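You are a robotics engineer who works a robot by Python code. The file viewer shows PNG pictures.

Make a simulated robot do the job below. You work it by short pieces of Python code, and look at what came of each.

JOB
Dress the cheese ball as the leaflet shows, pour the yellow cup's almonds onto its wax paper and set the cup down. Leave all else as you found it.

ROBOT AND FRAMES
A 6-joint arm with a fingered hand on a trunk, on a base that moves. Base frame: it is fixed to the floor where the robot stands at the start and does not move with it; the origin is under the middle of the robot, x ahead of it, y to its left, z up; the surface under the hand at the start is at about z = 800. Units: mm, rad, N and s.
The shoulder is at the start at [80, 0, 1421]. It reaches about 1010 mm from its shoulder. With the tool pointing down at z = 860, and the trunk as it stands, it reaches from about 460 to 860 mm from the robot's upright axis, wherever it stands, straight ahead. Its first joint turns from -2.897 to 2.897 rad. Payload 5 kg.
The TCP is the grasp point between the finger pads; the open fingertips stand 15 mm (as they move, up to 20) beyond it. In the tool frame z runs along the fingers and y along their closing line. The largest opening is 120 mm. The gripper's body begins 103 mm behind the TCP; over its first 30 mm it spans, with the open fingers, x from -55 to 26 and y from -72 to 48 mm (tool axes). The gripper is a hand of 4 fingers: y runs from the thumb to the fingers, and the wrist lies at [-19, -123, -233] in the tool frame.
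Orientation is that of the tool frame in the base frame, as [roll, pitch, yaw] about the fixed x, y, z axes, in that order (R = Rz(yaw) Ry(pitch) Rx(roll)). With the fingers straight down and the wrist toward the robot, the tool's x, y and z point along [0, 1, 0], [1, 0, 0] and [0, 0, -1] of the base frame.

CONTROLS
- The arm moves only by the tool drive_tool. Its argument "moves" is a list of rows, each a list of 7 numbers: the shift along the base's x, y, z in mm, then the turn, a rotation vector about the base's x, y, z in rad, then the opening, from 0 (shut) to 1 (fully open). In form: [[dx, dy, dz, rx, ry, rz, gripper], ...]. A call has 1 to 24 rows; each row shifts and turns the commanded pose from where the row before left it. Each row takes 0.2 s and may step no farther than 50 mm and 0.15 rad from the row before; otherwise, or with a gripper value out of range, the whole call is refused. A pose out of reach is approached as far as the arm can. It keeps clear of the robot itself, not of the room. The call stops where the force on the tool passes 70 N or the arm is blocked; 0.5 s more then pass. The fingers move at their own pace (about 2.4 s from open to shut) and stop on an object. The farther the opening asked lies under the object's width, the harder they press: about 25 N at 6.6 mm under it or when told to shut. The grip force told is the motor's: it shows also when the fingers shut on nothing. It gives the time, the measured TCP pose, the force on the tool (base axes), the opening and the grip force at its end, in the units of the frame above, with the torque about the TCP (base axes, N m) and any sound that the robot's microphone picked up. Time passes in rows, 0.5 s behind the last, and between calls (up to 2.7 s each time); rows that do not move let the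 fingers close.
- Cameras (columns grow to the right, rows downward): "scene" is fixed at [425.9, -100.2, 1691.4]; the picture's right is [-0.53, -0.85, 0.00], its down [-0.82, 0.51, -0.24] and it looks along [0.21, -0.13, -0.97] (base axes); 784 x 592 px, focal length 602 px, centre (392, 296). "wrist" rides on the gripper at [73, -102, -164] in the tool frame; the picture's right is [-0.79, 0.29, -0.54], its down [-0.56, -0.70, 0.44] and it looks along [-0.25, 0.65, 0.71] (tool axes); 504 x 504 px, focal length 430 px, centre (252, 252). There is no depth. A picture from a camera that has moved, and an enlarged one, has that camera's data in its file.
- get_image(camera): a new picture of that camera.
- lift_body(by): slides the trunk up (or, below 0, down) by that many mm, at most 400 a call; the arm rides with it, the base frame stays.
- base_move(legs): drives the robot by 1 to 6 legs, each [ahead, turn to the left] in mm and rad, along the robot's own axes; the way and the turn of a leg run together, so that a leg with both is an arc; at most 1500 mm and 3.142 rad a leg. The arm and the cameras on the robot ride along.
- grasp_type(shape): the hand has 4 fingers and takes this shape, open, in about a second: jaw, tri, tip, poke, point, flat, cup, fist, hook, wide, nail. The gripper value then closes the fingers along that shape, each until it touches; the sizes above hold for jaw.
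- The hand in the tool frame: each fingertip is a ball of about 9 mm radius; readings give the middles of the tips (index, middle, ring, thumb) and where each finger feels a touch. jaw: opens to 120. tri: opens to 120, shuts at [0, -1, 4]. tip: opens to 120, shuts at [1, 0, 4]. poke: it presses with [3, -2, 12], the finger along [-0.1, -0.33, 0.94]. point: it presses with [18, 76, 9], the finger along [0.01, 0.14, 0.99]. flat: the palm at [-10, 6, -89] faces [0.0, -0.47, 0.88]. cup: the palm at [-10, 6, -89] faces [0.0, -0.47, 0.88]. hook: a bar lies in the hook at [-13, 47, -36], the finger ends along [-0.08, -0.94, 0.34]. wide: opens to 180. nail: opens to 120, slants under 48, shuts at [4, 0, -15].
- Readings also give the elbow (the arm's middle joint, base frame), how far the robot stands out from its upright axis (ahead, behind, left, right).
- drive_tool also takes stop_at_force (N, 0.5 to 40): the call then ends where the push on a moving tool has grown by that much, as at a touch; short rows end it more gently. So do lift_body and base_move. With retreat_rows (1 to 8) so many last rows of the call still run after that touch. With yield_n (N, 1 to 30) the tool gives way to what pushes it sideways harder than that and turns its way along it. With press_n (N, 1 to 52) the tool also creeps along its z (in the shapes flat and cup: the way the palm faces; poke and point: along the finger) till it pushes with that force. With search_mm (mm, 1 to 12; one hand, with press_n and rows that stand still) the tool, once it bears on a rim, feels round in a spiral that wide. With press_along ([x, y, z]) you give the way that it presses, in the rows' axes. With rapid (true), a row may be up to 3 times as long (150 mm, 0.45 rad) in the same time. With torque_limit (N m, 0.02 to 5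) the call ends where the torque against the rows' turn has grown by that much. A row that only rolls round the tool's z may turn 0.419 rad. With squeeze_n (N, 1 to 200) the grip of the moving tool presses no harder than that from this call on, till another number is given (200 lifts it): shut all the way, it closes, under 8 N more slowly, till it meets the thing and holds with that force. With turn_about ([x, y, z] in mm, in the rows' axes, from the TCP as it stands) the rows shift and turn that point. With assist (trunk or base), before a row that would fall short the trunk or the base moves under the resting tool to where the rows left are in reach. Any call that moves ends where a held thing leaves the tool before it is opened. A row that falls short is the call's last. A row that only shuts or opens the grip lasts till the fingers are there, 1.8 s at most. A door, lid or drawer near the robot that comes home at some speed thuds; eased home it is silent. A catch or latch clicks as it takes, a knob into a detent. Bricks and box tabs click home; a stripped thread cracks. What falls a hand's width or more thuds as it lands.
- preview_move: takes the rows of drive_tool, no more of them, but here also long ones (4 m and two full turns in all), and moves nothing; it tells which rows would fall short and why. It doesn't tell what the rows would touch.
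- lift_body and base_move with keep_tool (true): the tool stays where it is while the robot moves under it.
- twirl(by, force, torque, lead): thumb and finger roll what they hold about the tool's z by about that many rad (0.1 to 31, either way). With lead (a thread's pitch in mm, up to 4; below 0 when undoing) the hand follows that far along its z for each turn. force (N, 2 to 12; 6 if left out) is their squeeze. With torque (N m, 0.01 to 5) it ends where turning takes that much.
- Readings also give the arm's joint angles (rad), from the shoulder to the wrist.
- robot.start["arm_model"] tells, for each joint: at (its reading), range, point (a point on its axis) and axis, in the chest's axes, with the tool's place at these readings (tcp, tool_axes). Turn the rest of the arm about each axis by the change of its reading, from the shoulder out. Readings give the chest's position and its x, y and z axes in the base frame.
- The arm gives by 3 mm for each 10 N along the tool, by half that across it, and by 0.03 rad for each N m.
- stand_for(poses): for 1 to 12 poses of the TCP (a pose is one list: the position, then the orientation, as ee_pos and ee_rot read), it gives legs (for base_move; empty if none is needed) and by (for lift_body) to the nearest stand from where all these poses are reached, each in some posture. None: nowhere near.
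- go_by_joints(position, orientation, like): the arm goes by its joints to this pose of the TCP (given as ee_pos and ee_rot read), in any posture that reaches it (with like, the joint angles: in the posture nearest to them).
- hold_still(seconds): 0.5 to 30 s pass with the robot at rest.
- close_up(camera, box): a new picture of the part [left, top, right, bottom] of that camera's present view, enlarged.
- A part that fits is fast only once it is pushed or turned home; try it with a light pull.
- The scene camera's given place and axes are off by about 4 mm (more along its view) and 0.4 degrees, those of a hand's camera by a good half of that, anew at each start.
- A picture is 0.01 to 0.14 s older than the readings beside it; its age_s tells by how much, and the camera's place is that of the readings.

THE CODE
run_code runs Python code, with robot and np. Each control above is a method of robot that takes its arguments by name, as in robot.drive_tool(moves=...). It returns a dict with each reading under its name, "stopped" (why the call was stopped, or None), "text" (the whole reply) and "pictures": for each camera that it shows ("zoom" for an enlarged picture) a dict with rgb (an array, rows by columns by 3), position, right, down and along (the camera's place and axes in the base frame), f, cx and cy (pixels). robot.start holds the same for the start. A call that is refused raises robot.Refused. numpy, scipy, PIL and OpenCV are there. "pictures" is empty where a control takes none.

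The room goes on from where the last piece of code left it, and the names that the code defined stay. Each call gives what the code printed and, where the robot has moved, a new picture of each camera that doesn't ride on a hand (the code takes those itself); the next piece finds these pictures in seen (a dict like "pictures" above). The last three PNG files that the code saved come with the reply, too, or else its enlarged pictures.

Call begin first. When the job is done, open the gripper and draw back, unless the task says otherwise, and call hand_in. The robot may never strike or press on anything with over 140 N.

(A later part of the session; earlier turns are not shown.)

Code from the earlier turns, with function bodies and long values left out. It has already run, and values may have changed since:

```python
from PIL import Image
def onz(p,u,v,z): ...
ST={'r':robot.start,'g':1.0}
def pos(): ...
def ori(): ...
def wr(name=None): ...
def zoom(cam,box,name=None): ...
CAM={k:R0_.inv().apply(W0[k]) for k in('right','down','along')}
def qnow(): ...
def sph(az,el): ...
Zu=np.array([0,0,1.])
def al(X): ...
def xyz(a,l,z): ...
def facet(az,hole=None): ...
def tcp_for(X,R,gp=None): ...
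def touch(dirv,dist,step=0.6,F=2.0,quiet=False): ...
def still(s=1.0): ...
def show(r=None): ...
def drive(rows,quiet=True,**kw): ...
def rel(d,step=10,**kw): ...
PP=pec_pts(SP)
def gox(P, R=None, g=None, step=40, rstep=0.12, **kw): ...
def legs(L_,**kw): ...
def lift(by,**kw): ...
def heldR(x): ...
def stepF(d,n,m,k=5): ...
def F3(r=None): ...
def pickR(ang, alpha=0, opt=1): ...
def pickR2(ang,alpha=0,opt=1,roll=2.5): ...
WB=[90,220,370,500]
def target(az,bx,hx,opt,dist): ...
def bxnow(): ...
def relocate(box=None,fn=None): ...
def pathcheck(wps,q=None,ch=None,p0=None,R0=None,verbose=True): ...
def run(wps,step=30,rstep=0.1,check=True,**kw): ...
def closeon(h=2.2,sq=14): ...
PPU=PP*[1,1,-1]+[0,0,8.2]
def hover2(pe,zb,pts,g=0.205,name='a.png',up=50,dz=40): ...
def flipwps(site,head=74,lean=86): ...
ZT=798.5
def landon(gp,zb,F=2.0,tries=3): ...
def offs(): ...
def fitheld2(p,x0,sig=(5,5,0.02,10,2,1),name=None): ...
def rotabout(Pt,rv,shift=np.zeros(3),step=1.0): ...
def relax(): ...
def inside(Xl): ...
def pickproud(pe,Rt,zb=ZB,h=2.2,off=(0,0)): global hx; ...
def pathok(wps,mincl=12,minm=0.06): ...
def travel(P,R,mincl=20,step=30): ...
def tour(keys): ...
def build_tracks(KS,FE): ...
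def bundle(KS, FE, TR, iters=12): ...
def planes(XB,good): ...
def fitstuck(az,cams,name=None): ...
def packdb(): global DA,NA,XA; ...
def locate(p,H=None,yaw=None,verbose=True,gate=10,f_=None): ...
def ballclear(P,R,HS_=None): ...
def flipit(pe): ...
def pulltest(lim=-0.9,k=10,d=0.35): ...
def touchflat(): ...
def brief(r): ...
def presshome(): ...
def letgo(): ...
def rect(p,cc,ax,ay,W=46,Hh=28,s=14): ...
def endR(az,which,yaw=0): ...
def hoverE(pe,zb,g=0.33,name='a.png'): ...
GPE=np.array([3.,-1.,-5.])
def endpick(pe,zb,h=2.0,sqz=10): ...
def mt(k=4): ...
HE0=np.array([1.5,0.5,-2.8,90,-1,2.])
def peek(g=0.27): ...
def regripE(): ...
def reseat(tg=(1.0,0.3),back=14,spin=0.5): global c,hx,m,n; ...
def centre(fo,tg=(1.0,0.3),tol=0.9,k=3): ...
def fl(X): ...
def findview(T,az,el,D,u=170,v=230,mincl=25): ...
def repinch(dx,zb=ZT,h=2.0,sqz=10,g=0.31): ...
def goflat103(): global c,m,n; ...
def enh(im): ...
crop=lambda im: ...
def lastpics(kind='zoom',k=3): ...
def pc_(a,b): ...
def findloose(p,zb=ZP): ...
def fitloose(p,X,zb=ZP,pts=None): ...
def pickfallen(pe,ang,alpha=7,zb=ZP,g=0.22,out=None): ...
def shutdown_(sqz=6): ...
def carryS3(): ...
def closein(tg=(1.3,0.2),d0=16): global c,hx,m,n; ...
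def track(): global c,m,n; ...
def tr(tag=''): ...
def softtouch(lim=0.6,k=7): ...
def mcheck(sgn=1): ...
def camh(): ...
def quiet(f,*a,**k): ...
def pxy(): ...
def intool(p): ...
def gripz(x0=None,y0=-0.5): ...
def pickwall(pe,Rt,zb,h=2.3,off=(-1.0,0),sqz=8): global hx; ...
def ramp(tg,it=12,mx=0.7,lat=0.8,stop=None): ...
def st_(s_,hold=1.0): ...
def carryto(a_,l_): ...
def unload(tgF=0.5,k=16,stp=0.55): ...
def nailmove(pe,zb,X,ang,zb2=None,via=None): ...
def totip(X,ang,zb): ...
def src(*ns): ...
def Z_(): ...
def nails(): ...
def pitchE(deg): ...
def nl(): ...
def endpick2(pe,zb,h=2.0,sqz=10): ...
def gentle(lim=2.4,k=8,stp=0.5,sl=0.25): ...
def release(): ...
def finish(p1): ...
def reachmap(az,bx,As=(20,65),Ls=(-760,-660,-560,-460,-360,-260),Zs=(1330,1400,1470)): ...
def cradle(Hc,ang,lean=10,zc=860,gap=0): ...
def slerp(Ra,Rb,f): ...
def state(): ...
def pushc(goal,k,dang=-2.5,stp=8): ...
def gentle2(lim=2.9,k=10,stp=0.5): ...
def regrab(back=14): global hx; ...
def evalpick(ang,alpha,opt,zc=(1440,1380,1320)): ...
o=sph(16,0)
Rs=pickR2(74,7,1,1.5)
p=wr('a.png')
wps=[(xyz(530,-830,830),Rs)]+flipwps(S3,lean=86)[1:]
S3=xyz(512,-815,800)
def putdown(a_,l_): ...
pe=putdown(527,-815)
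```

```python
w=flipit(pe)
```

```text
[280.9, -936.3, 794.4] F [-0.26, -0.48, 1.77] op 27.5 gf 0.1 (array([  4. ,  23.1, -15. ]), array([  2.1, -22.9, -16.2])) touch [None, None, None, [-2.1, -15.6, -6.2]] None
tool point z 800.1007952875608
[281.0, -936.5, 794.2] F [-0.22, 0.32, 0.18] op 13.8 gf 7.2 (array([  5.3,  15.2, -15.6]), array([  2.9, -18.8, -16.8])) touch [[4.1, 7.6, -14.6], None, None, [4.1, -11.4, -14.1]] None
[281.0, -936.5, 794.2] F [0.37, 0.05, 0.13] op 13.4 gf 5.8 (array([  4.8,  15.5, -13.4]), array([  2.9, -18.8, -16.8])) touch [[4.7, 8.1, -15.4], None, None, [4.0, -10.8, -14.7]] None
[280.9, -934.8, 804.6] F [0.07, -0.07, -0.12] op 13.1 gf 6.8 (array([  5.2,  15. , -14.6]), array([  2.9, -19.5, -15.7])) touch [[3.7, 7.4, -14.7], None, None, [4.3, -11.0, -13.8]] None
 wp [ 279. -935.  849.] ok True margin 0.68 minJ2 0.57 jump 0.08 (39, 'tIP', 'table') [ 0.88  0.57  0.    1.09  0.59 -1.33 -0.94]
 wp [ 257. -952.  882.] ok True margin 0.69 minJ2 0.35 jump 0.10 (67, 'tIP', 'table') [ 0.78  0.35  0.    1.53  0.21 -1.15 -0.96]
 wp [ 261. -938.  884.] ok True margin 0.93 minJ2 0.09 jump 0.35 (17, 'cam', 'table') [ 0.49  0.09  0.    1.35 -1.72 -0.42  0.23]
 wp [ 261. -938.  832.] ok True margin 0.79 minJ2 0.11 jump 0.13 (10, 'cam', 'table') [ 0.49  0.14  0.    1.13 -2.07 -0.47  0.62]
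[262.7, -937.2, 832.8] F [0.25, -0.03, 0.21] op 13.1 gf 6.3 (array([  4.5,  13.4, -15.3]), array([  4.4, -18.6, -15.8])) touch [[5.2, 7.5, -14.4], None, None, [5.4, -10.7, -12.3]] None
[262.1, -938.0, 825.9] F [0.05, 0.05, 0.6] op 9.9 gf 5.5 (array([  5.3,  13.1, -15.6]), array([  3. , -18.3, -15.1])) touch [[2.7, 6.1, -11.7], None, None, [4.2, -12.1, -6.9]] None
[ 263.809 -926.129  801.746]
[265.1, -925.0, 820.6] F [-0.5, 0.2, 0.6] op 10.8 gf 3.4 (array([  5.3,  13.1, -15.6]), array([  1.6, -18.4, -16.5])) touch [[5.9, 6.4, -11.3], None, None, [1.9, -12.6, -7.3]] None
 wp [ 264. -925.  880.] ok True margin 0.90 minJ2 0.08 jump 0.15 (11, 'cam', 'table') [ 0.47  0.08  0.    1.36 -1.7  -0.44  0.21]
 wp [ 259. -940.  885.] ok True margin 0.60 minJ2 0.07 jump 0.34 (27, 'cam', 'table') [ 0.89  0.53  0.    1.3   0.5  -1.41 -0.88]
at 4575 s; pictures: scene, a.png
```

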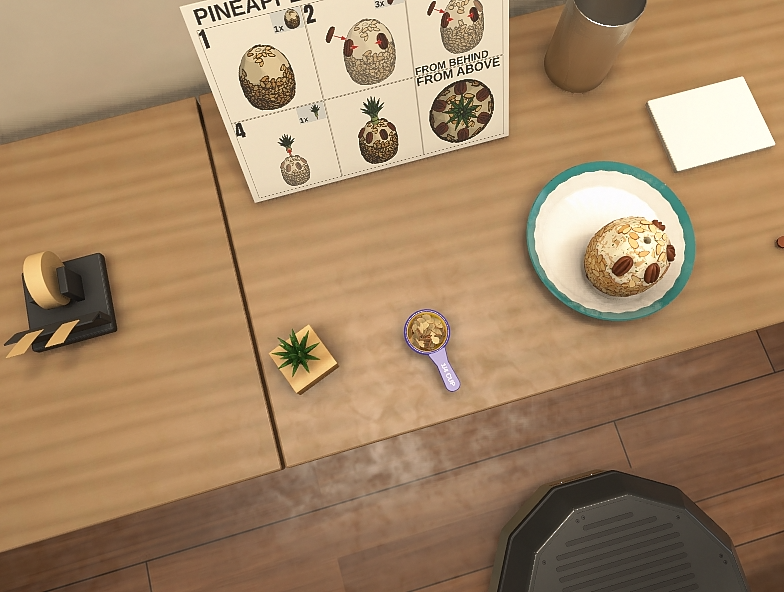

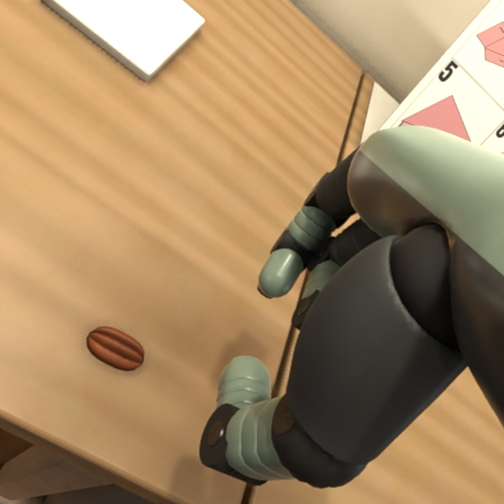

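```python
X=onz(w,115,348,ZT+5); print(X)
pe=hover2([X[0],X[1],76],ZT,PP,up=10,g=0.205,name='c.png')
nailmove(pe,ZT,xyz(665,-650,ZT),95,via=[(np.r_[pe[:2],830],None)])
peP4=np.r_[xyz(665,-650,0)[:2],95]
r=rel([0,0,25],step=10)
pe=hover2([365,-784,74],ZT,PPU,up=15,g=0.22)
```

```text
[ 270.885 -901.42   803.5  ]
 wp [ 259. -921.  844.] ok True margin 0.63 minJ2 0.48 jump 0.03 (57, 'iDIP', 'table') [ 0.88  0.48  0.    1.26  0.52 -1.35 -0.95]
 wp [ 259. -921.  834.] ok True margin 0.69 minJ2 0.48 jump 0.03 (47, 'iDIP', 'table') [ 0.88  0.48  0.    1.23  0.52 -1.32 -0.96]
pecan [ 270.844 -902.818   75.323] 0.1549873572866216
[271.1, -904.0, 795.2] F [0.48, 0.12, 1.52] op 23.8 gf 0.0 (array([  3.6,  21.5, -14.4]), array([  3. , -21.7, -17.4])) touch [[8.3, 16.1, -5.0], None, None, None] None
tool point z 799.6673260402064
[270.4, -904.8, 795.6] F [-0.13, 0.4, 2.23] op 12.2 gf 6.8 (array([  5.4,  14. , -15.2]), array([  3.7, -19.7, -15.5])) touch [[-1.1, 6.9, -7.4], None, None, [-2.0, -12.6, -6.8]] None
[270.4, -904.9, 795.6] F [0.03, -0.09, 2.67] op 12.2 gf 5.5 (array([  5.4,  14. , -15.2]), array([  3.7, -19.7, -15.5])) touch [[-1.5, 7.2, -6.6], None, None, [-2.1, -11.8, -7.2]] None
[270.6, -903.4, 804.8] F [0.17, -0.18, -0.02] op 11.8 gf 6.4 (array([  5.4,  14. , -15.2]), array([  3.7, -19.7, -15.5])) touch [[-1.6, 7.2, -6.9], None, None, [-1.7, -11.9, -7.0]] None
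[ 2.98 -0.5  -6.46 -1.83 -3.48  1.5 ]
 wp [ 271. -903.  830.] ok True margin 0.69 minJ2 0.46 jump 0.08 (43, 'tIP', 'table') [ 0.86  0.46  0.    1.24  0.55 -1.32 -0.92]
 wp [ 458. -812.  806.] ok True margin 0.70 minJ2 0.47 jump 0.10 (19, 'tIP', 'table') [ 0.55  0.7   0.    0.74  0.63 -1.13 -1.12]
set [ 458.5 -811.1  800.1] [-0.02, 0.25, 0.72]
 wp [ 353. -803.  849.] ok True margin 0.70 minJ2 0.32 jump 0.17 (51, 'tIP', 'table') [ 0.61  0.32  0.    1.51  0.37 -1.31 -0.63]
 wp [ 353. -803.  834.] ok True margin 0.74 minJ2 0.32 jump 0.04 (47, 'iDIP', 'table') [ 0.61  0.32  0.    1.48  0.38 -1.27 -0.64]
pecan [ 367.072 -785.226   66.954] 0.49117555115185174
at 4613 s; pictures: scene, c.png, a.png
```

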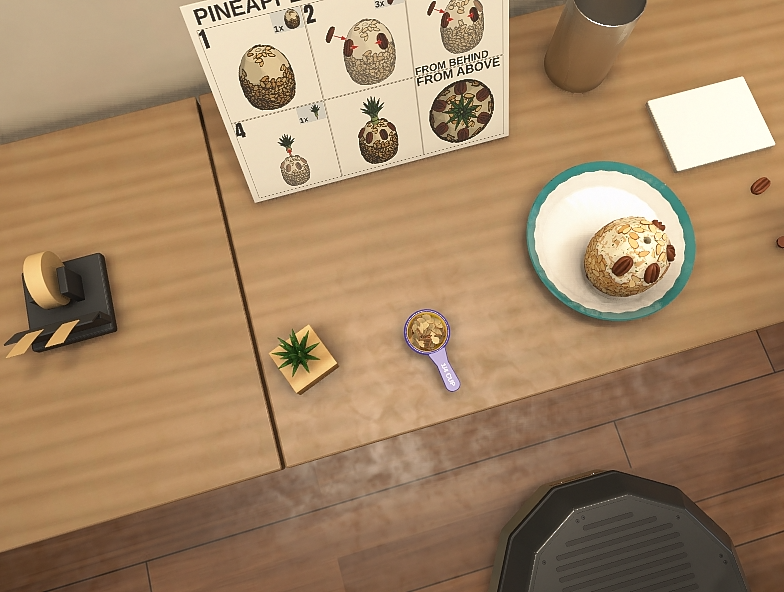

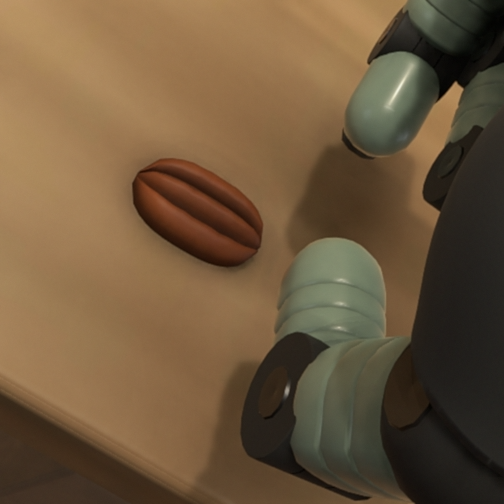

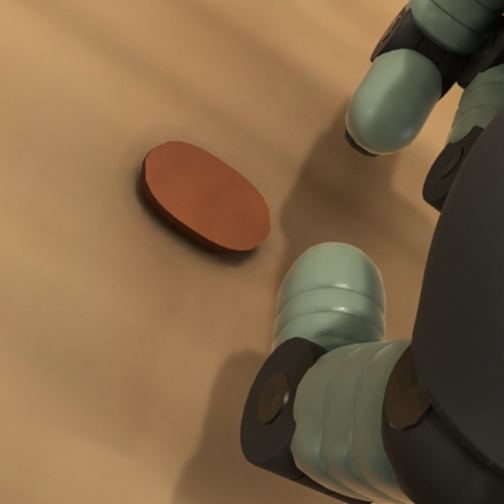

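```python
S3=xyz(512,-780,800); w=flipit(pe)
```

```text
[365.2, -791.5, 793.6] F [0.11, 0.5, 0.36] op 27.2 gf 0.1 (array([  4.3,  22.9, -14.7]), array([  2.6, -23.7, -17.5])) touch [None, None, None, [-1.9, -16.4, -6.4]] None
[365.1, -791.5, 793.8] F [-0.39, 0.05, 1.26] op 27.2 gf 0.0 (array([  4.3,  22.9, -14.7]), array([  3. , -22.6, -15.4])) touch [None, None, None, [-1.0, -15.7, -5.6]] None
tool point z 799.5146997533988
[365.8, -790.9, 794.6] F [0.01, 0.04, 0.53] op 13.2 gf 6.9 (array([  5.2,  14.3, -15.2]), array([  3.3, -18.2, -16.7])) touch [[4.3, 8.5, -14.2], None, None, [3.9, -10.9, -15.3]] None
[365.7, -790.8, 794.7] F [0.35, -0.13, 0.8] op 13.2 gf 6.3 (array([  5.2,  14.3, -15.2]), array([  3.3, -18.9, -16.7])) touch [[4.3, 7.6, -15.2], None, None, [3.5, -10.4, -13.7]] None
[365.4, -790.0, 804.3] F [-0.02, 0.16, -0.05] op 13.4 gf 5.9 (array([  5.2,  14.3, -15.2]), array([  3.3, -19.3, -17.2])) touch [[4.0, 7.3, -14.8], None, None, [4.1, -11.4, -14.8]] None
 wp [ 364. -791.  849.] ok True margin 0.73 minJ2 0.30 jump 0.06 (39, 'tIP', 'table') [ 0.6   0.31  0.    1.52  0.4  -1.28 -0.48]
 wp [ 267. -919.  882.] ok True margin 0.73 minJ2 0.29 jump 0.07 (67, 'tIP', 'table') [ 0.73  0.29  0.    1.62  0.18 -1.17 -0.9 ]
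 wp [ 271. -904.  884.] ok True margin 0.88 minJ2 0.05 jump 0.29 (17, 'cam', 'table') [ 0.41  0.05  0.    1.4  -1.68 -0.49  0.19]
 wp [ 271. -904.  832.] ok True margin 0.89 minJ2 0.07 jump 0.11 (10, 'cam', 'table') [ 0.41  0.1   0.    1.18 -1.97 -0.54  0.53]
[271.4, -903.4, 832.2] F [0.0, -0.27, 0.45] op 13.7 gf 5.8 (array([  5.2,  14.3, -15.2]), array([  3.1, -19.2, -16.3])) touch [[4.9, 8.3, -14.3], None, None, [4.1, -10.8, -14.3]] None
[272.2, -904.2, 824.5] F [-0.11, 0.08, 2.01] op 13.7 gf 5.6 (array([  5.2,  14.3, -15.2]), array([  2.5, -19.5, -16.5])) touch [[4.7, 8.0, -13.8], None, None, [2.7, -10.4, -14.3]] None
[ 273.962 -892.471  800.28 ]
[274.8, -890.5, 819.4] F [0.0, 0.3, 1.2] op 13.5 gf 3.1 (array([  5.2,  14.3, -15.2]), array([  2. , -17.7, -17. ])) touch [[3.4, 8.2, -9.6], None, None, [2.1, -11.0, -8.2]] None
 wp [ 274. -891.  880.] ok True margin 0.96 minJ2 0.04 jump 0.13 (12, 'cam', 'table') [ 0.38  0.04  0.    1.4  -1.69 -0.52  0.21]
 wp [ 268. -907.  885.] ok True margin 0.57 minJ2 0.03 jump 0.29 (25, 'cam', 'table') [ 0.85  0.45  0.    1.42  0.48 -1.43 -0.83]
at 4657 s; pictures: scene, a.png
```

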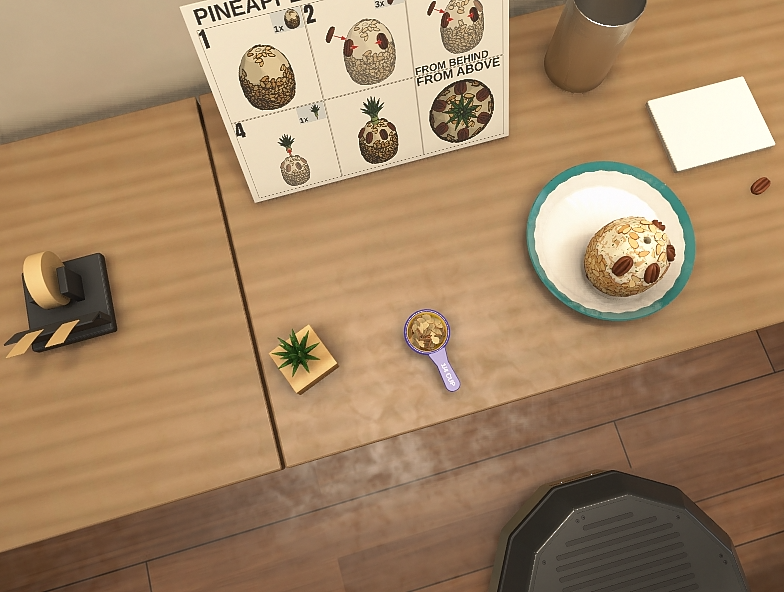

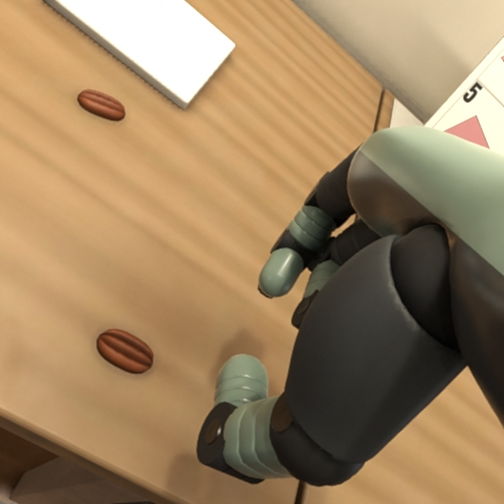

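```python
X=onz(w,125,351,ZT+5); print(X)
run([(np.r_[X[:2],880]+[-20,10,0],pickR(20))],step=15,rstep=0.09)
pe=hoverE(np.r_[X[:2],76],ZT,name='c.png')
def endpick2(pe,zb,h=2.0,sqz=10,xt=3.9):
    Rt=pickR2(pe[2]-90,1,-1,2.0); X=np.array([pe[0],pe[1],zb])+Rt.apply([-1.5,0,0])*[1,1,0]
    r=gox(tcp_for(X+[0,0,25],Rt,GPE),Rt,step=10); r=gox(tcp_for(X+[0,0,11],Rt,GPE),Rt,step=5); r=still(0.5)
    r=gox(tcp_for(X+[0,0,4],Rt,GPE),Rt,step=1.2,stop_at_force=5); r=still(0.5); tz=landon(GPE,zb-1.5); assert tz<zb+3.5
    for i in range(4):
        z0=zoom('wrist',[170,250,330,410]); g_=fitheld2(z0,np.array([4,2.0,-4.8,91,-1,2]))
        dx=g_[0]-xt; dy=g_[1]-1.8; da=g_[3]-91
        if (abs(dx)<0.8 and abs(da)<3 and abs(dy)<2.5) or i==3: break
        r=rel([0,0,2.5],step=2.5); d=ST['CR'].apply([dx*0.75,dy*0.6,0]); d[2]=0
        rotabout(ST['C']+ST['CR'].apply(GPE),-Zu*np.radians(da)*0.7,d); r=still(0.5)
        r=touch([0,0,-1],7,step=0.4,F=2.0,quiet=True); r=still(0.5); tz=landon(GPE,zb-1.5)
    z1,z2=closeon(h,sqz); Image.fromarray(np.hstack([z0['rgb'],z1['rgb'],z2['rgb']])).save('a.png')
    assert 22<ST['r']['opening']<30
    return fitheld2(z2,np.r_[5,2.8,HE0[2:]],name='b.png')
hx=endpick2(pe,ZT)
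```

```text
[ 279.362 -871.609  803.5  ]
 wp [ 259. -862.  880.] ok True margin 0.60 minJ2 0.23 jump 0.12 (93, 'iDIP', 'table') [ 0.61  0.23  0.    1.74 -0.19 -1.35  0.29]
 wp [ 255. -863.  841.] ok True margin 0.53 minJ2 0.23 jump 0.12 (54, 'iDIP', 'table') [ 0.49  0.29  0.    1.54 -0.54 -1.48  0.98]
 wp [ 255. -863.  836.] ok True margin 0.54 minJ2 0.29 jump 0.01 (49, 'iDIP', 'table') [ 0.49  0.29  0.    1.53 -0.55 -1.46  0.99]
pecan [ 276.121 -874.566   76.06 ] 0.18356538147086673
[273.1, -873.8, 794.3] F [-0.12, -0.17, 0.01] op 39.9 gf 0.0 (array([  2.9,  29.4, -15.3]), array([  2.5, -30.3, -16.6])) touch None None
[273.2, -873.9, 794.6] F [0.18, 0.13, 1.14] op 39.2 gf 0.1 (array([  2.9,  29.4, -15.3]), array([  3.8, -30.3, -16.8])) touch [None, None, None, [2.2, -30.0, -5.8]] None
tool point z 799.6068016049111
held [ 3.32  0.49 -4.8  91.69 -0.96  1.93  0.21] 21 0.06
[273.8, -875.2, 795.8] F [0.5, 0.16, 0.24] op 26.9 gf 6.4 (array([  3.9,  23. , -14.1]), array([  3.9, -25.2, -16.2])) touch [[3.3, 16.4, -5.8], None, None, [3.9, -18.2, -6.8]] None
[273.9, -875.3, 796.1] F [0.31, -0.41, 1.22] op 25.9 gf 9.8 (array([  3.9,  22.5, -14.2]), array([  2.4, -25.2, -16.1])) touch [[1.5, 16.0, -5.6], None, None, [3.4, -18.6, -6.4]] None
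[273.5, -874.6, 805.9] F [0.17, 0.02, -0.16] op 25.5 gf 9.5 (array([  3.9,  22.5, -14.2]), array([  2.4, -25.2, -16.1])) touch [[1.6, 16.7, -5.6], None, None, [3.5, -18.0, -7.2]] None
held [ 4.11  2.1  -2.8  92.05 -1.12  2.04  0.31] 14 0.03
at 4681 s; pictures: scene, c.png, a.png, b.png
```

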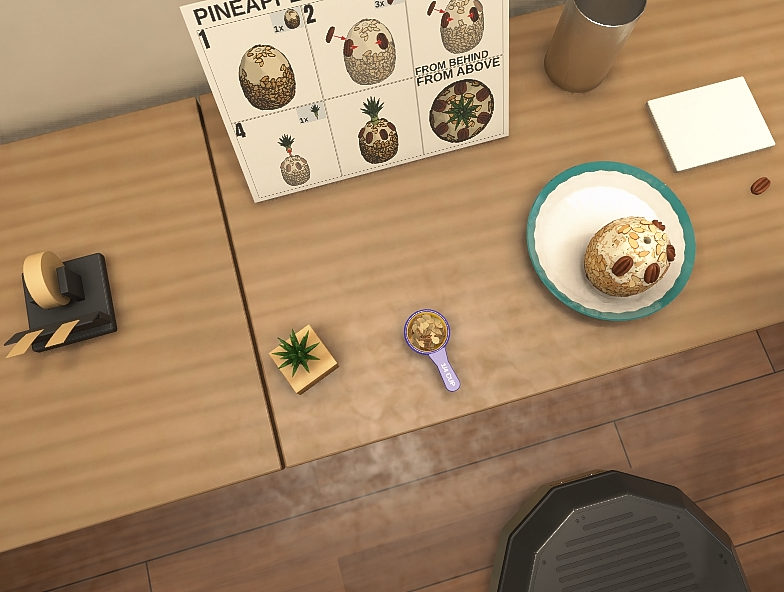

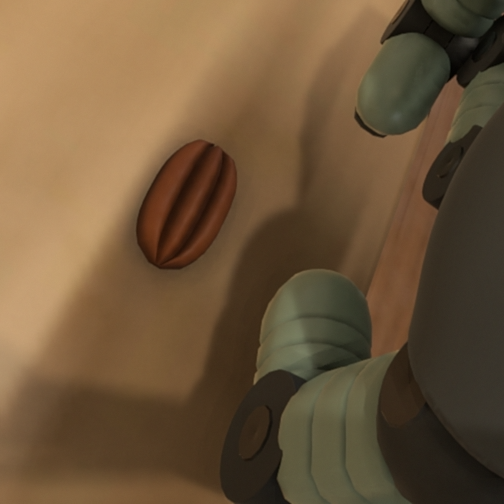

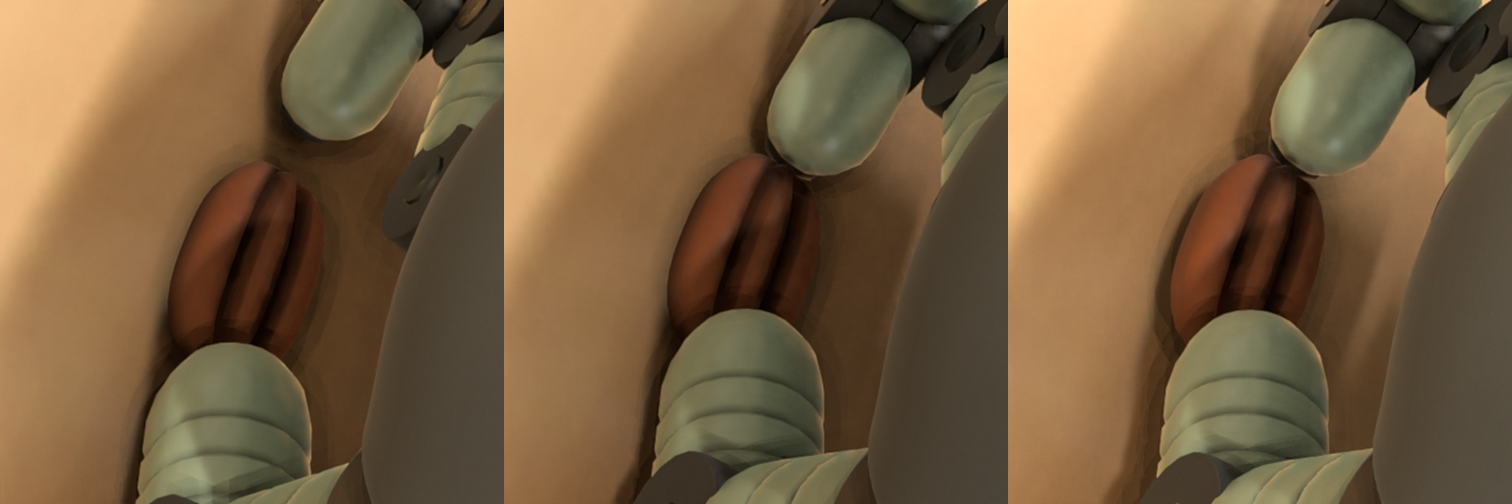

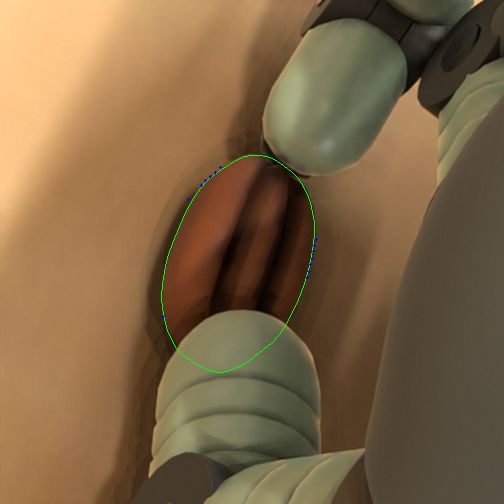

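```python
r=rel([0,0,25],step=6); lift(1490-ST['r']['chest position'][2])
run([(np.array([440,-790,925.]),pickR(15))],step=20,rstep=0.09)
r=legs([[61.3+45.7,0]],keep_tool=True); print(ST['r']['chest position'])
AZ=343.7; OPT=-1
P,R,c,n,m=target(AZ,bxnow(),hx,OPT,35); Rv=pickR(70)
wps=[(np.array([545,-720,930.]),pickR(30)),(np.array([585,-600,925.]),slerp(Rv,R,0.35)),(P+n*20+[0,0,-8],slerp(Rv,R,0.7)),(P,R)]
run(wps,step=18,rstep=0.07); r=still(1.5); show(); print(qnow(),ST['r']['chest position'],'bias',F3())
z,x=relocate(); P,R,c,n,m=target(AZ,x,hx,OPT,26); r=gox(P,R,step=5); r=still(0.5)
CORR=np.array([-0.3,0.8])
fo=closein((3.0,0.4)); show(); print(nl(),qnow())
```

```text
chest z 1489.1 None
 wp [ 440. -790.  925.] ok True margin 0.61 minJ2 0.33 jump 0.03 (130, 'tIP', 'table') [ 0.25  0.44  0.    1.31 -0.45 -1.28  0.79]
base [  61.54  -397.505    0.   ] -16.615776058793873 None
[-50.8, -400.0, 1489.7]
 wp [ 545. -720.  930.] ok True margin 0.65 minJ2 0.19 jump 0.04 (104, 'tIP', 'pec283') [ 0.13  0.27  0.    1.57 -0.37 -1.31  0.62]
 wp [ 585. -600.  925.] ok True margin 0.48 minJ2 0.28 jump 0.08 (60, 'tIP', 'ball') [ 0.04  0.45  0.    1.36  0.01 -1.53 -0.04]
 wp [ 553. -551.  926.] ok True margin 0.23 minJ2 0.49 jump 0.07 (45, 'tIP', 'ball') [-0.02  0.59  0.    1.12  0.02 -1.77 -0.02]
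 wp [ 536. -547.  924.] ok True margin 0.20 minJ2 0.64 jump 0.20 (44, 'iDIP', 'ball') [-0.02  0.85  0.    0.54  0.02 -1.76 -0.06]
[536.1, -546.5, 924.0] F [0.21, -0.12, -0.05] op 25.6 gf 10.4 (array([  3.5,  21.1, -14.7]), array([  3.3, -24.9, -15.1])) touch [[2.5, 16.3, -6.7], None, None, [2.7, -19.3, -6.0]] None
[-0.019  0.86   0.     0.52   0.017 -1.751 -0.059] [-51.7, -400.0, 1488.3] bias [ 0.18 -0.16  0.07]
locate [ 473.8 -529.8  932.6    2.8] inliers 601 of 929 med 0.28
locate [ 473.8 -530.   931.6    3. ] inliers 621 of 840 med 0.29
held [ 4.28  1.95 -2.8  92.16 -1.04  1.88  0.22] 30 0.07
locate [ 473.4 -528.1  931.7    2.9] inliers 504 of 746 med 0.26
locate [ 475.  -529.4  932.7    2.9] inliers 485 of 837 med 0.3
touch [0.55 0.44 0.29]
locate [ 474.8 -529.6  931.1    2.9] inliers 481 of 674 med 0.25
on flat m,t,n,spin,pitch [ 3.4  0.3  0.  -0.3  0.2  0.2] [33] 0.07
[506.7, -542.3, 906.4] F [0.18, -0.34, 0.66] op 25.7 gf 9.8 (array([  4.8,  20.4, -15.1]), array([  2.8, -24.7, -15.2])) touch [[2.4, 15.1, -7.6], None, None, [3.8, -19.0, -5.6]] None
[array([ 3.4, -7.8, -0.3]), array([ 0.6, 24.1,  2.9])] [-0.012  0.716  0.     0.75   0.016 -1.834 -0.063]
at 4713 s; pictures: scene, b.png, a.png
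```

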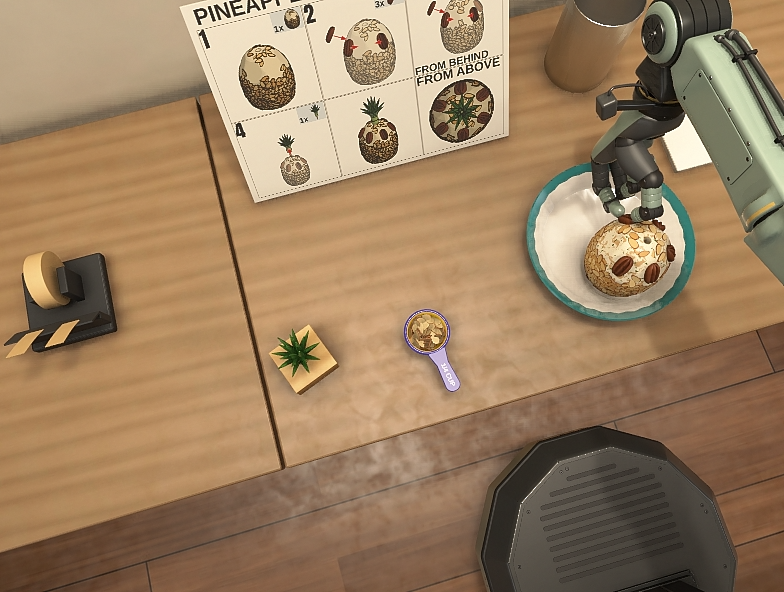

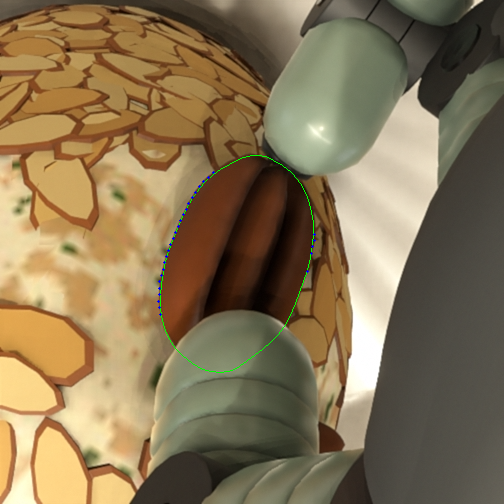

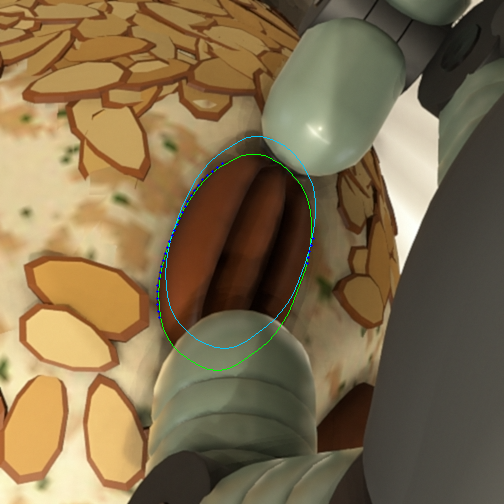

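```python
def gentle3(lim=2.95,k=14,stp=0.33):
    t=np.cross(n,m); f3=F3()
    for i in range(k):
        d=-n*stp+np.clip((f3[1]-0.15*f3[0])/10,-.12,.12)*m+np.clip(f3[2]/10,-.12,.12)*t
        f3,r=stepF(d,n,m,6); print('   ',f3.round(2))
        if f3[0]>lim: break
    return f3
TR={'fo':fo,'hq':hx}
f3=gentle3(); r=still(1.0); o=tr('pressed')
for s_ in (5,1.5): r=drive([[0,0,0,0,0,0,0]]*4,squeeze_n=s_); print(s_,F3())
r=still(1.0); o1=tr('relaxed'); print(nl()); p1=o1[0]
```

```text
[ 1.03 -0.32  0.01]
    [ 3.04  1.03 -0.66]
   pressed F [ 3.04  1.28 -1.19] op 25.4 gf 9.6 pose [ 3.6  0.3 -0.7] cam [158.6 115.  -61.9]
5 [ 3.12  1.03 -0.89]
1.5 [ 1.53  0.64 -0.26]
   relaxed F [ 0.93 -0.11  0.09] op 27.1 gf 1.6 pose [3.6 0.6 0.7] cam [158.3 114.8 -61.8]
[array([ 2.4, -9.9,  0.3]), array([ 0.5, 23.7,  3.8])]
at 4720 s; pictures: scene, 5337_zoom.png, 5341_zoom.png, 5342_zoom.png
```

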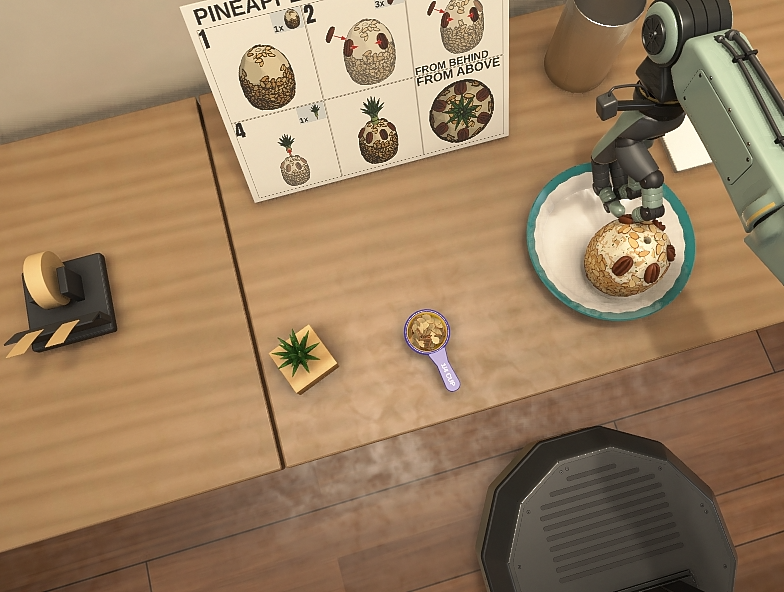

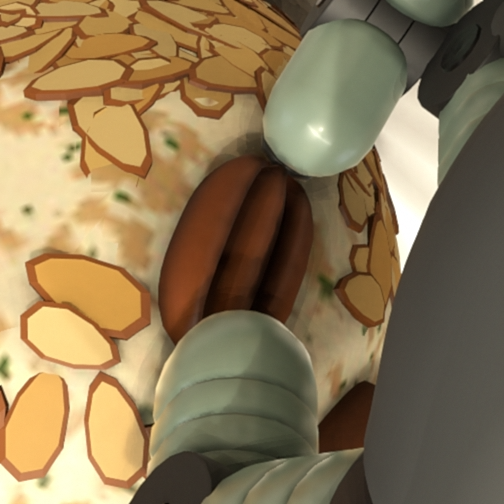

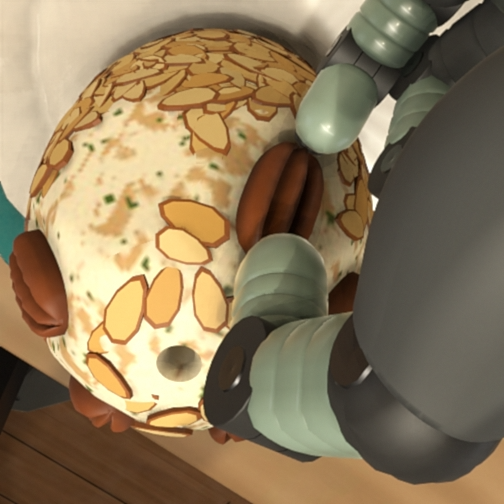

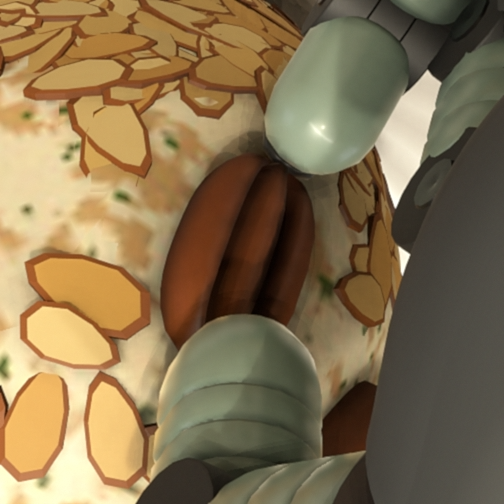

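```python
r=drive([[0,0,0,0,0,0,0]]*4,squeeze_n=10); r=still(0.6); o=tr('squeezed')
f3=gentle3(lim=3.5); r=still(1.0); o=tr('pressed')
for s_ in (5,1.5): r=drive([[0,0,0,0,0,0,0]]*4,squeeze_n=s_); print(s_,F3())
r=still(1.0); o1=tr('relaxed'); print(nl()); p1=o1[0]; Image.fromarray(np.hstack(TR['ims'][-3:])).save('a.png')
```

```text
squeezed F [ 1.93  0.01 -0.34] op 25.2 gf 10.8 pose [ 3.5  0.1 -0.6] cam [158.6 114.9 -61.8]
    [ 2.21 -0.11 -0.4 ]
    [1.89 0.19 0.07]
    [ 2.43 -0.66  0.61]
    [ 2.08 -0.65  0.85]
    [ 3.16  1.15 -0.76]
    [4.64 1.1  0.43]
   pressed F [5.   0.84 0.66] op 26.3 gf 10.0 pose [ 3.4 -0.  -0.2] cam [158.6 114.2 -60.9]
5 [5.04 1.07 0.28]
1.5 [4.78 1.12 0.26]
   relaxed F [ 4.5   1.4  -0.72] op 26.0 gf 1.2 pose [ 3.5 -0.  -0.1] cam [158.1 114.3 -61.2]
[array([-0.3, -9.2, -0.8]), array([-0.6, 24.2,  2. ])]
at 4735 s; pictures: scene, a.png
```

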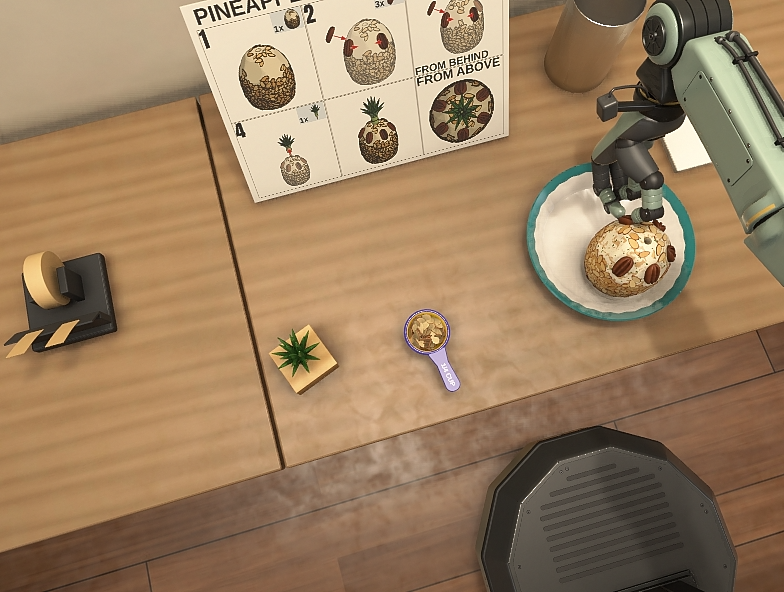

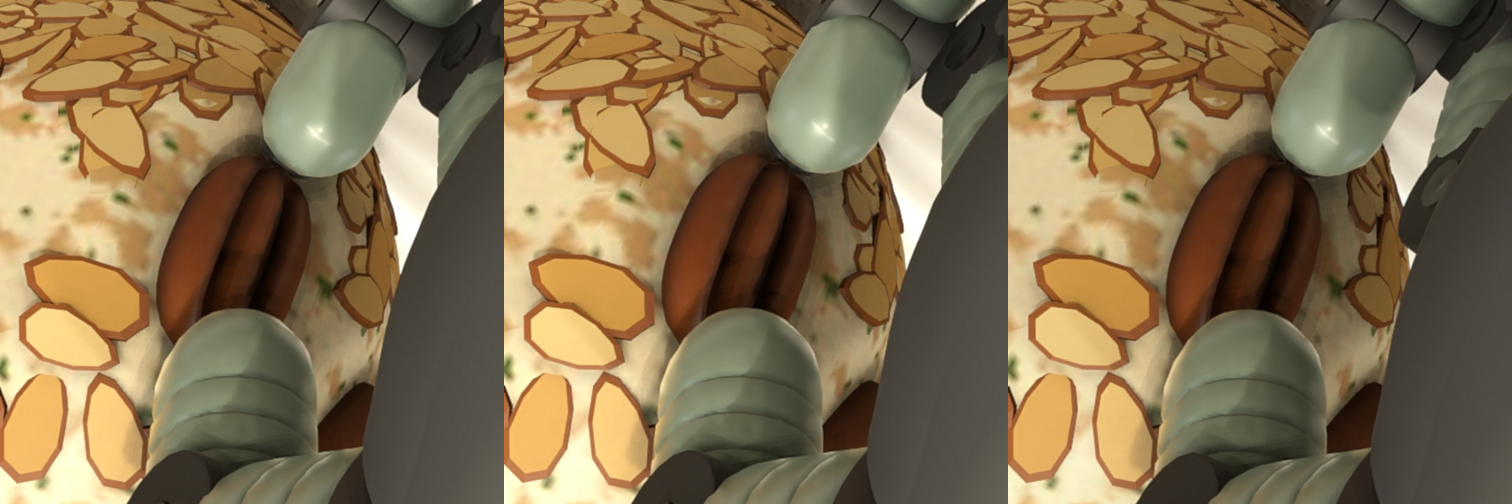

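```python
def easeto(lim=2.3,k=16,stp=0.3):
    t=np.cross(n,m); f3=F3()
    for i in range(k):
        if f3[0]<lim: break
        d=n*stp+np.clip((f3[1]-0.15*f3[0])/10,-.12,.12)*m+np.clip(f3[2]/10,-.12,.12)*t
        f3,r=stepF(d,n,m,6); print('   ',f3.round(2),r['opening'])
    return f3
f3=easeto(); o=tr('eased')
r=drive([[0,0,0,0,0,0,0.255]]*3); r=still(0.8); o2=tr('open'); show(); print(nl())
Image.fromarray(np.hstack(TR['ims'][-3:])).save('a.png')
```

```text
[ 4.23  1.79 -0.81] 26.0
    [ 2.82 -0.3   0.24] 26.0
    [ 2.88 -0.08  0.47] 26.0
    [ 3.17 -0.49  0.23] 26.0
    [ 2.78 -0.25  0.3 ] 26.0
    [1.04 0.3  0.01] 26.1
   eased F [1.04 0.3  0.01] op 26.1 gf 1.2 pose [3.5 0.  0.1] cam [158.5 114.3 -61.1]
   open F [-0.09  0.17 -0.13] op 30.6 gf 0.0 pose [ 1.4 -0.4 -0.4] cam [158.2 114.2 -61.3]
[504.9, -541.0, 905.4] F [-0.13, 0.16, 0.1] op 30.6 gf 0.0 (array([  3.9,  24.8, -13.8]), array([  2.8, -25.6, -16.9])) touch None None
[array([  0. , -12.1,  -0.4]), array([-0.1, 25.2,  2.1])]
at 4746 s; pictures: scene, a.png
```

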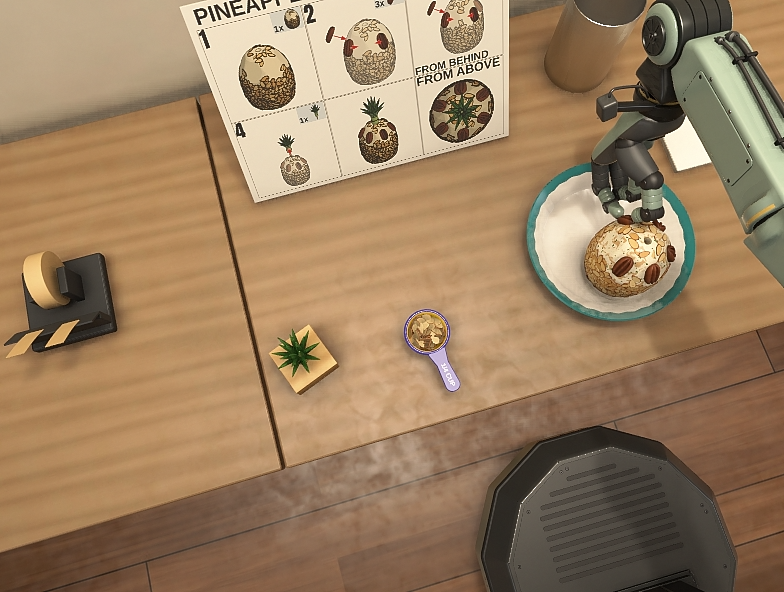

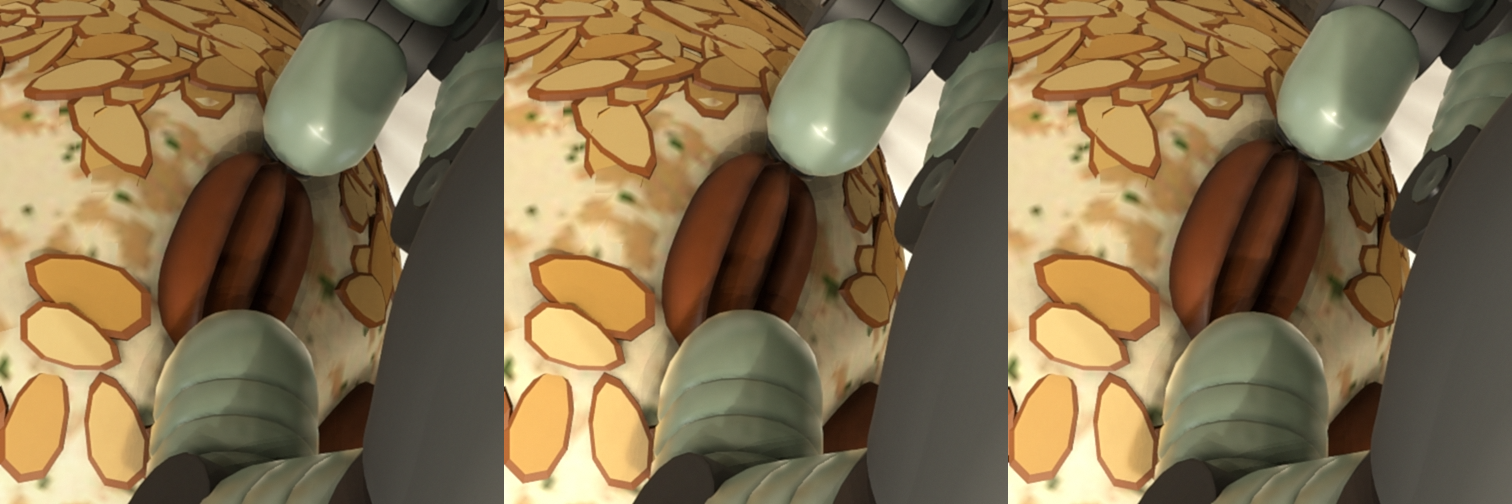

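```python
r=drive([[0,0,0,0,0,0,0]]*5,squeeze_n=2); r=still(0.5); show(); o=tr('regrip')
assert 24<ST['r']['opening']<30
r=drive([[0,0,0,0,0,0,0]]*3,squeeze_n=5); r=still(0.5); show()
r=rel(n*16,step=2); r=still(1.5); hx=fitheld2(zoom('wrist',[170,250,330,410]),np.r_[hx[:2],HE0[2],hx[3],HE0[4:]],name='b.png'); show(); print('bias',F3())
```

```text
[504.9, -541.0, 905.4] F [-0.06, -0.23, 0.25] op 27.1 gf 2.2 (array([  4.8,  22.6, -14.4]), array([  2.2, -24.5, -16.9])) touch [[3.1, 16.8, -5.7], None, None, [5.7, -18.3, -7.8]] None
   regrip F [0.12 0.22 0.24] op 27.1 gf 2.2 pose [ 2.3 -1.1 -3.8] cam [158.3 114.2 -61.3]
[505.1, -541.0, 905.5] F [0.49, -0.27, 0.35] op 27.2 gf 4.6 (array([  3.6,  23. , -14.5]), array([  2.8, -23.9, -16.5])) touch [[4.4, 17.1, -6.9], None, None, [6.1, -17.6, -7.1]] None
held [ 5.82  2.96 -2.8  95.12 -0.99  1.89  0.22] 35 0.06
[518.3, -544.9, 912.0] F [0.11, -0.08, -0.04] op 27.2 gf 4.8 (array([  3.6,  23. , -14.5]), array([  2.8, -23.9, -16.5])) touch [[3.8, 16.7, -6.7], None, None, [5.7, -17.5, -6.8]] None
bias [ 0.09 -0.1   0.05]
at 4753 s; pictures: scene, b.png
```

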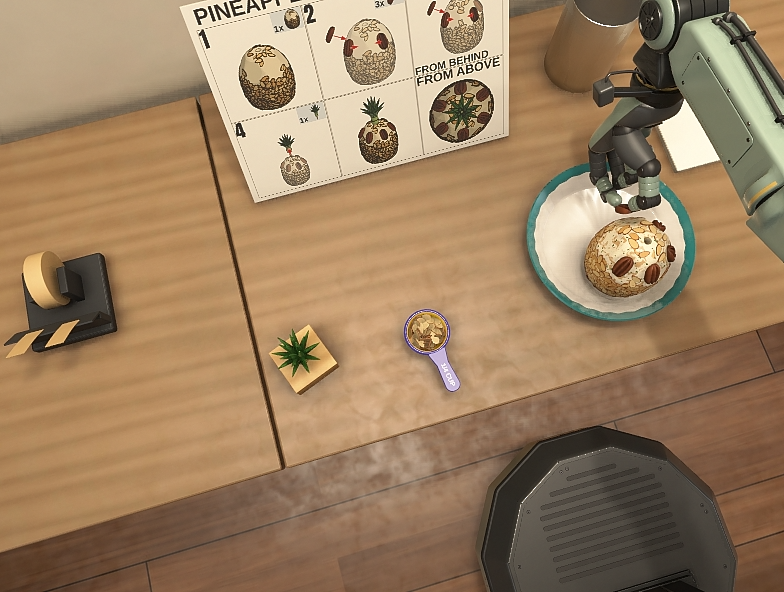

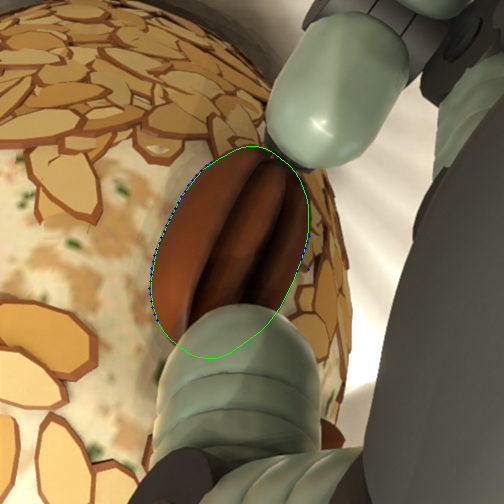

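```python
r=drive([[0,0,0,0,0,0,0]]*4,squeeze_n=2.5); r=still(0.5)
hx=fitheld2(zoom('wrist',[170,250,330,410]),hx); TR={'fo':np.zeros(5),'hq':hx}
def pecpose(x=None):
    # held pecan in the flat's frame, from one picture
    z=zoom('wrist',WB); x,ni=locate(z,verbose=False); cc,nn,mm=facet(AZ+x[3],x[:3])
    Mw=np.array([z['right'],z['down'],z['along']]).T; Mt=np.array([CAM['right'],CAM['down'],CAM['along']]).T; Rw=Mw@Mt.T
    Pw=z['position']+Rw@(hx[:3]-CAM['position']); d=Pw-cc; tt=np.cross(nn,mm)
    Rp=Rw@heldR(hx).as_matrix(); ax=Rp[:,0]*np.sign(Rp[:,0]@mm)
    return np.array([d@nn,d@mm,d@tt,np.degrees(np.arcsin(ax@tt)),np.degrees(np.arcsin(ax@nn))]).round(1)
z,x=relocate(); P,R,c,n,m=target(AZ,x,hx,OPT,8); t=np.cross(n,m); r=gox(P+2.6*m+0.4*t,R,step=2); r=still(0.5); pp=pecpose(); print(pp)
for dist in (4.5,2.0):
    r=gox(ST['C']+n*(dist-pp[0])+m*(2.8-pp[1])*0.8+t*(0.4-pp[2])*0.8,step=1); r=still(0.6); pp=pecpose(); print(pp,F3())
```

```text
held [ 5.78  3.43 -2.8  95.82 -1.01  1.9   0.13] 37 0.04
locate [ 474.  -528.1  930.8    2.9] inliers 528 of 808 med 0.26
[ 9.5  2.9 -1.  -0.   0.2]
[5.4 3.1 0.4 0.2 0.2] [ 0.03  0.25 -0.23]
[ 1.9  3.2 -0.2  0.3  0.2] [-0.09 -0.2  -0.1 ]
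at 4760 s; pictures: scene, 5392_zoom.png, 5395_zoom.png, 5398_zoom.png
```

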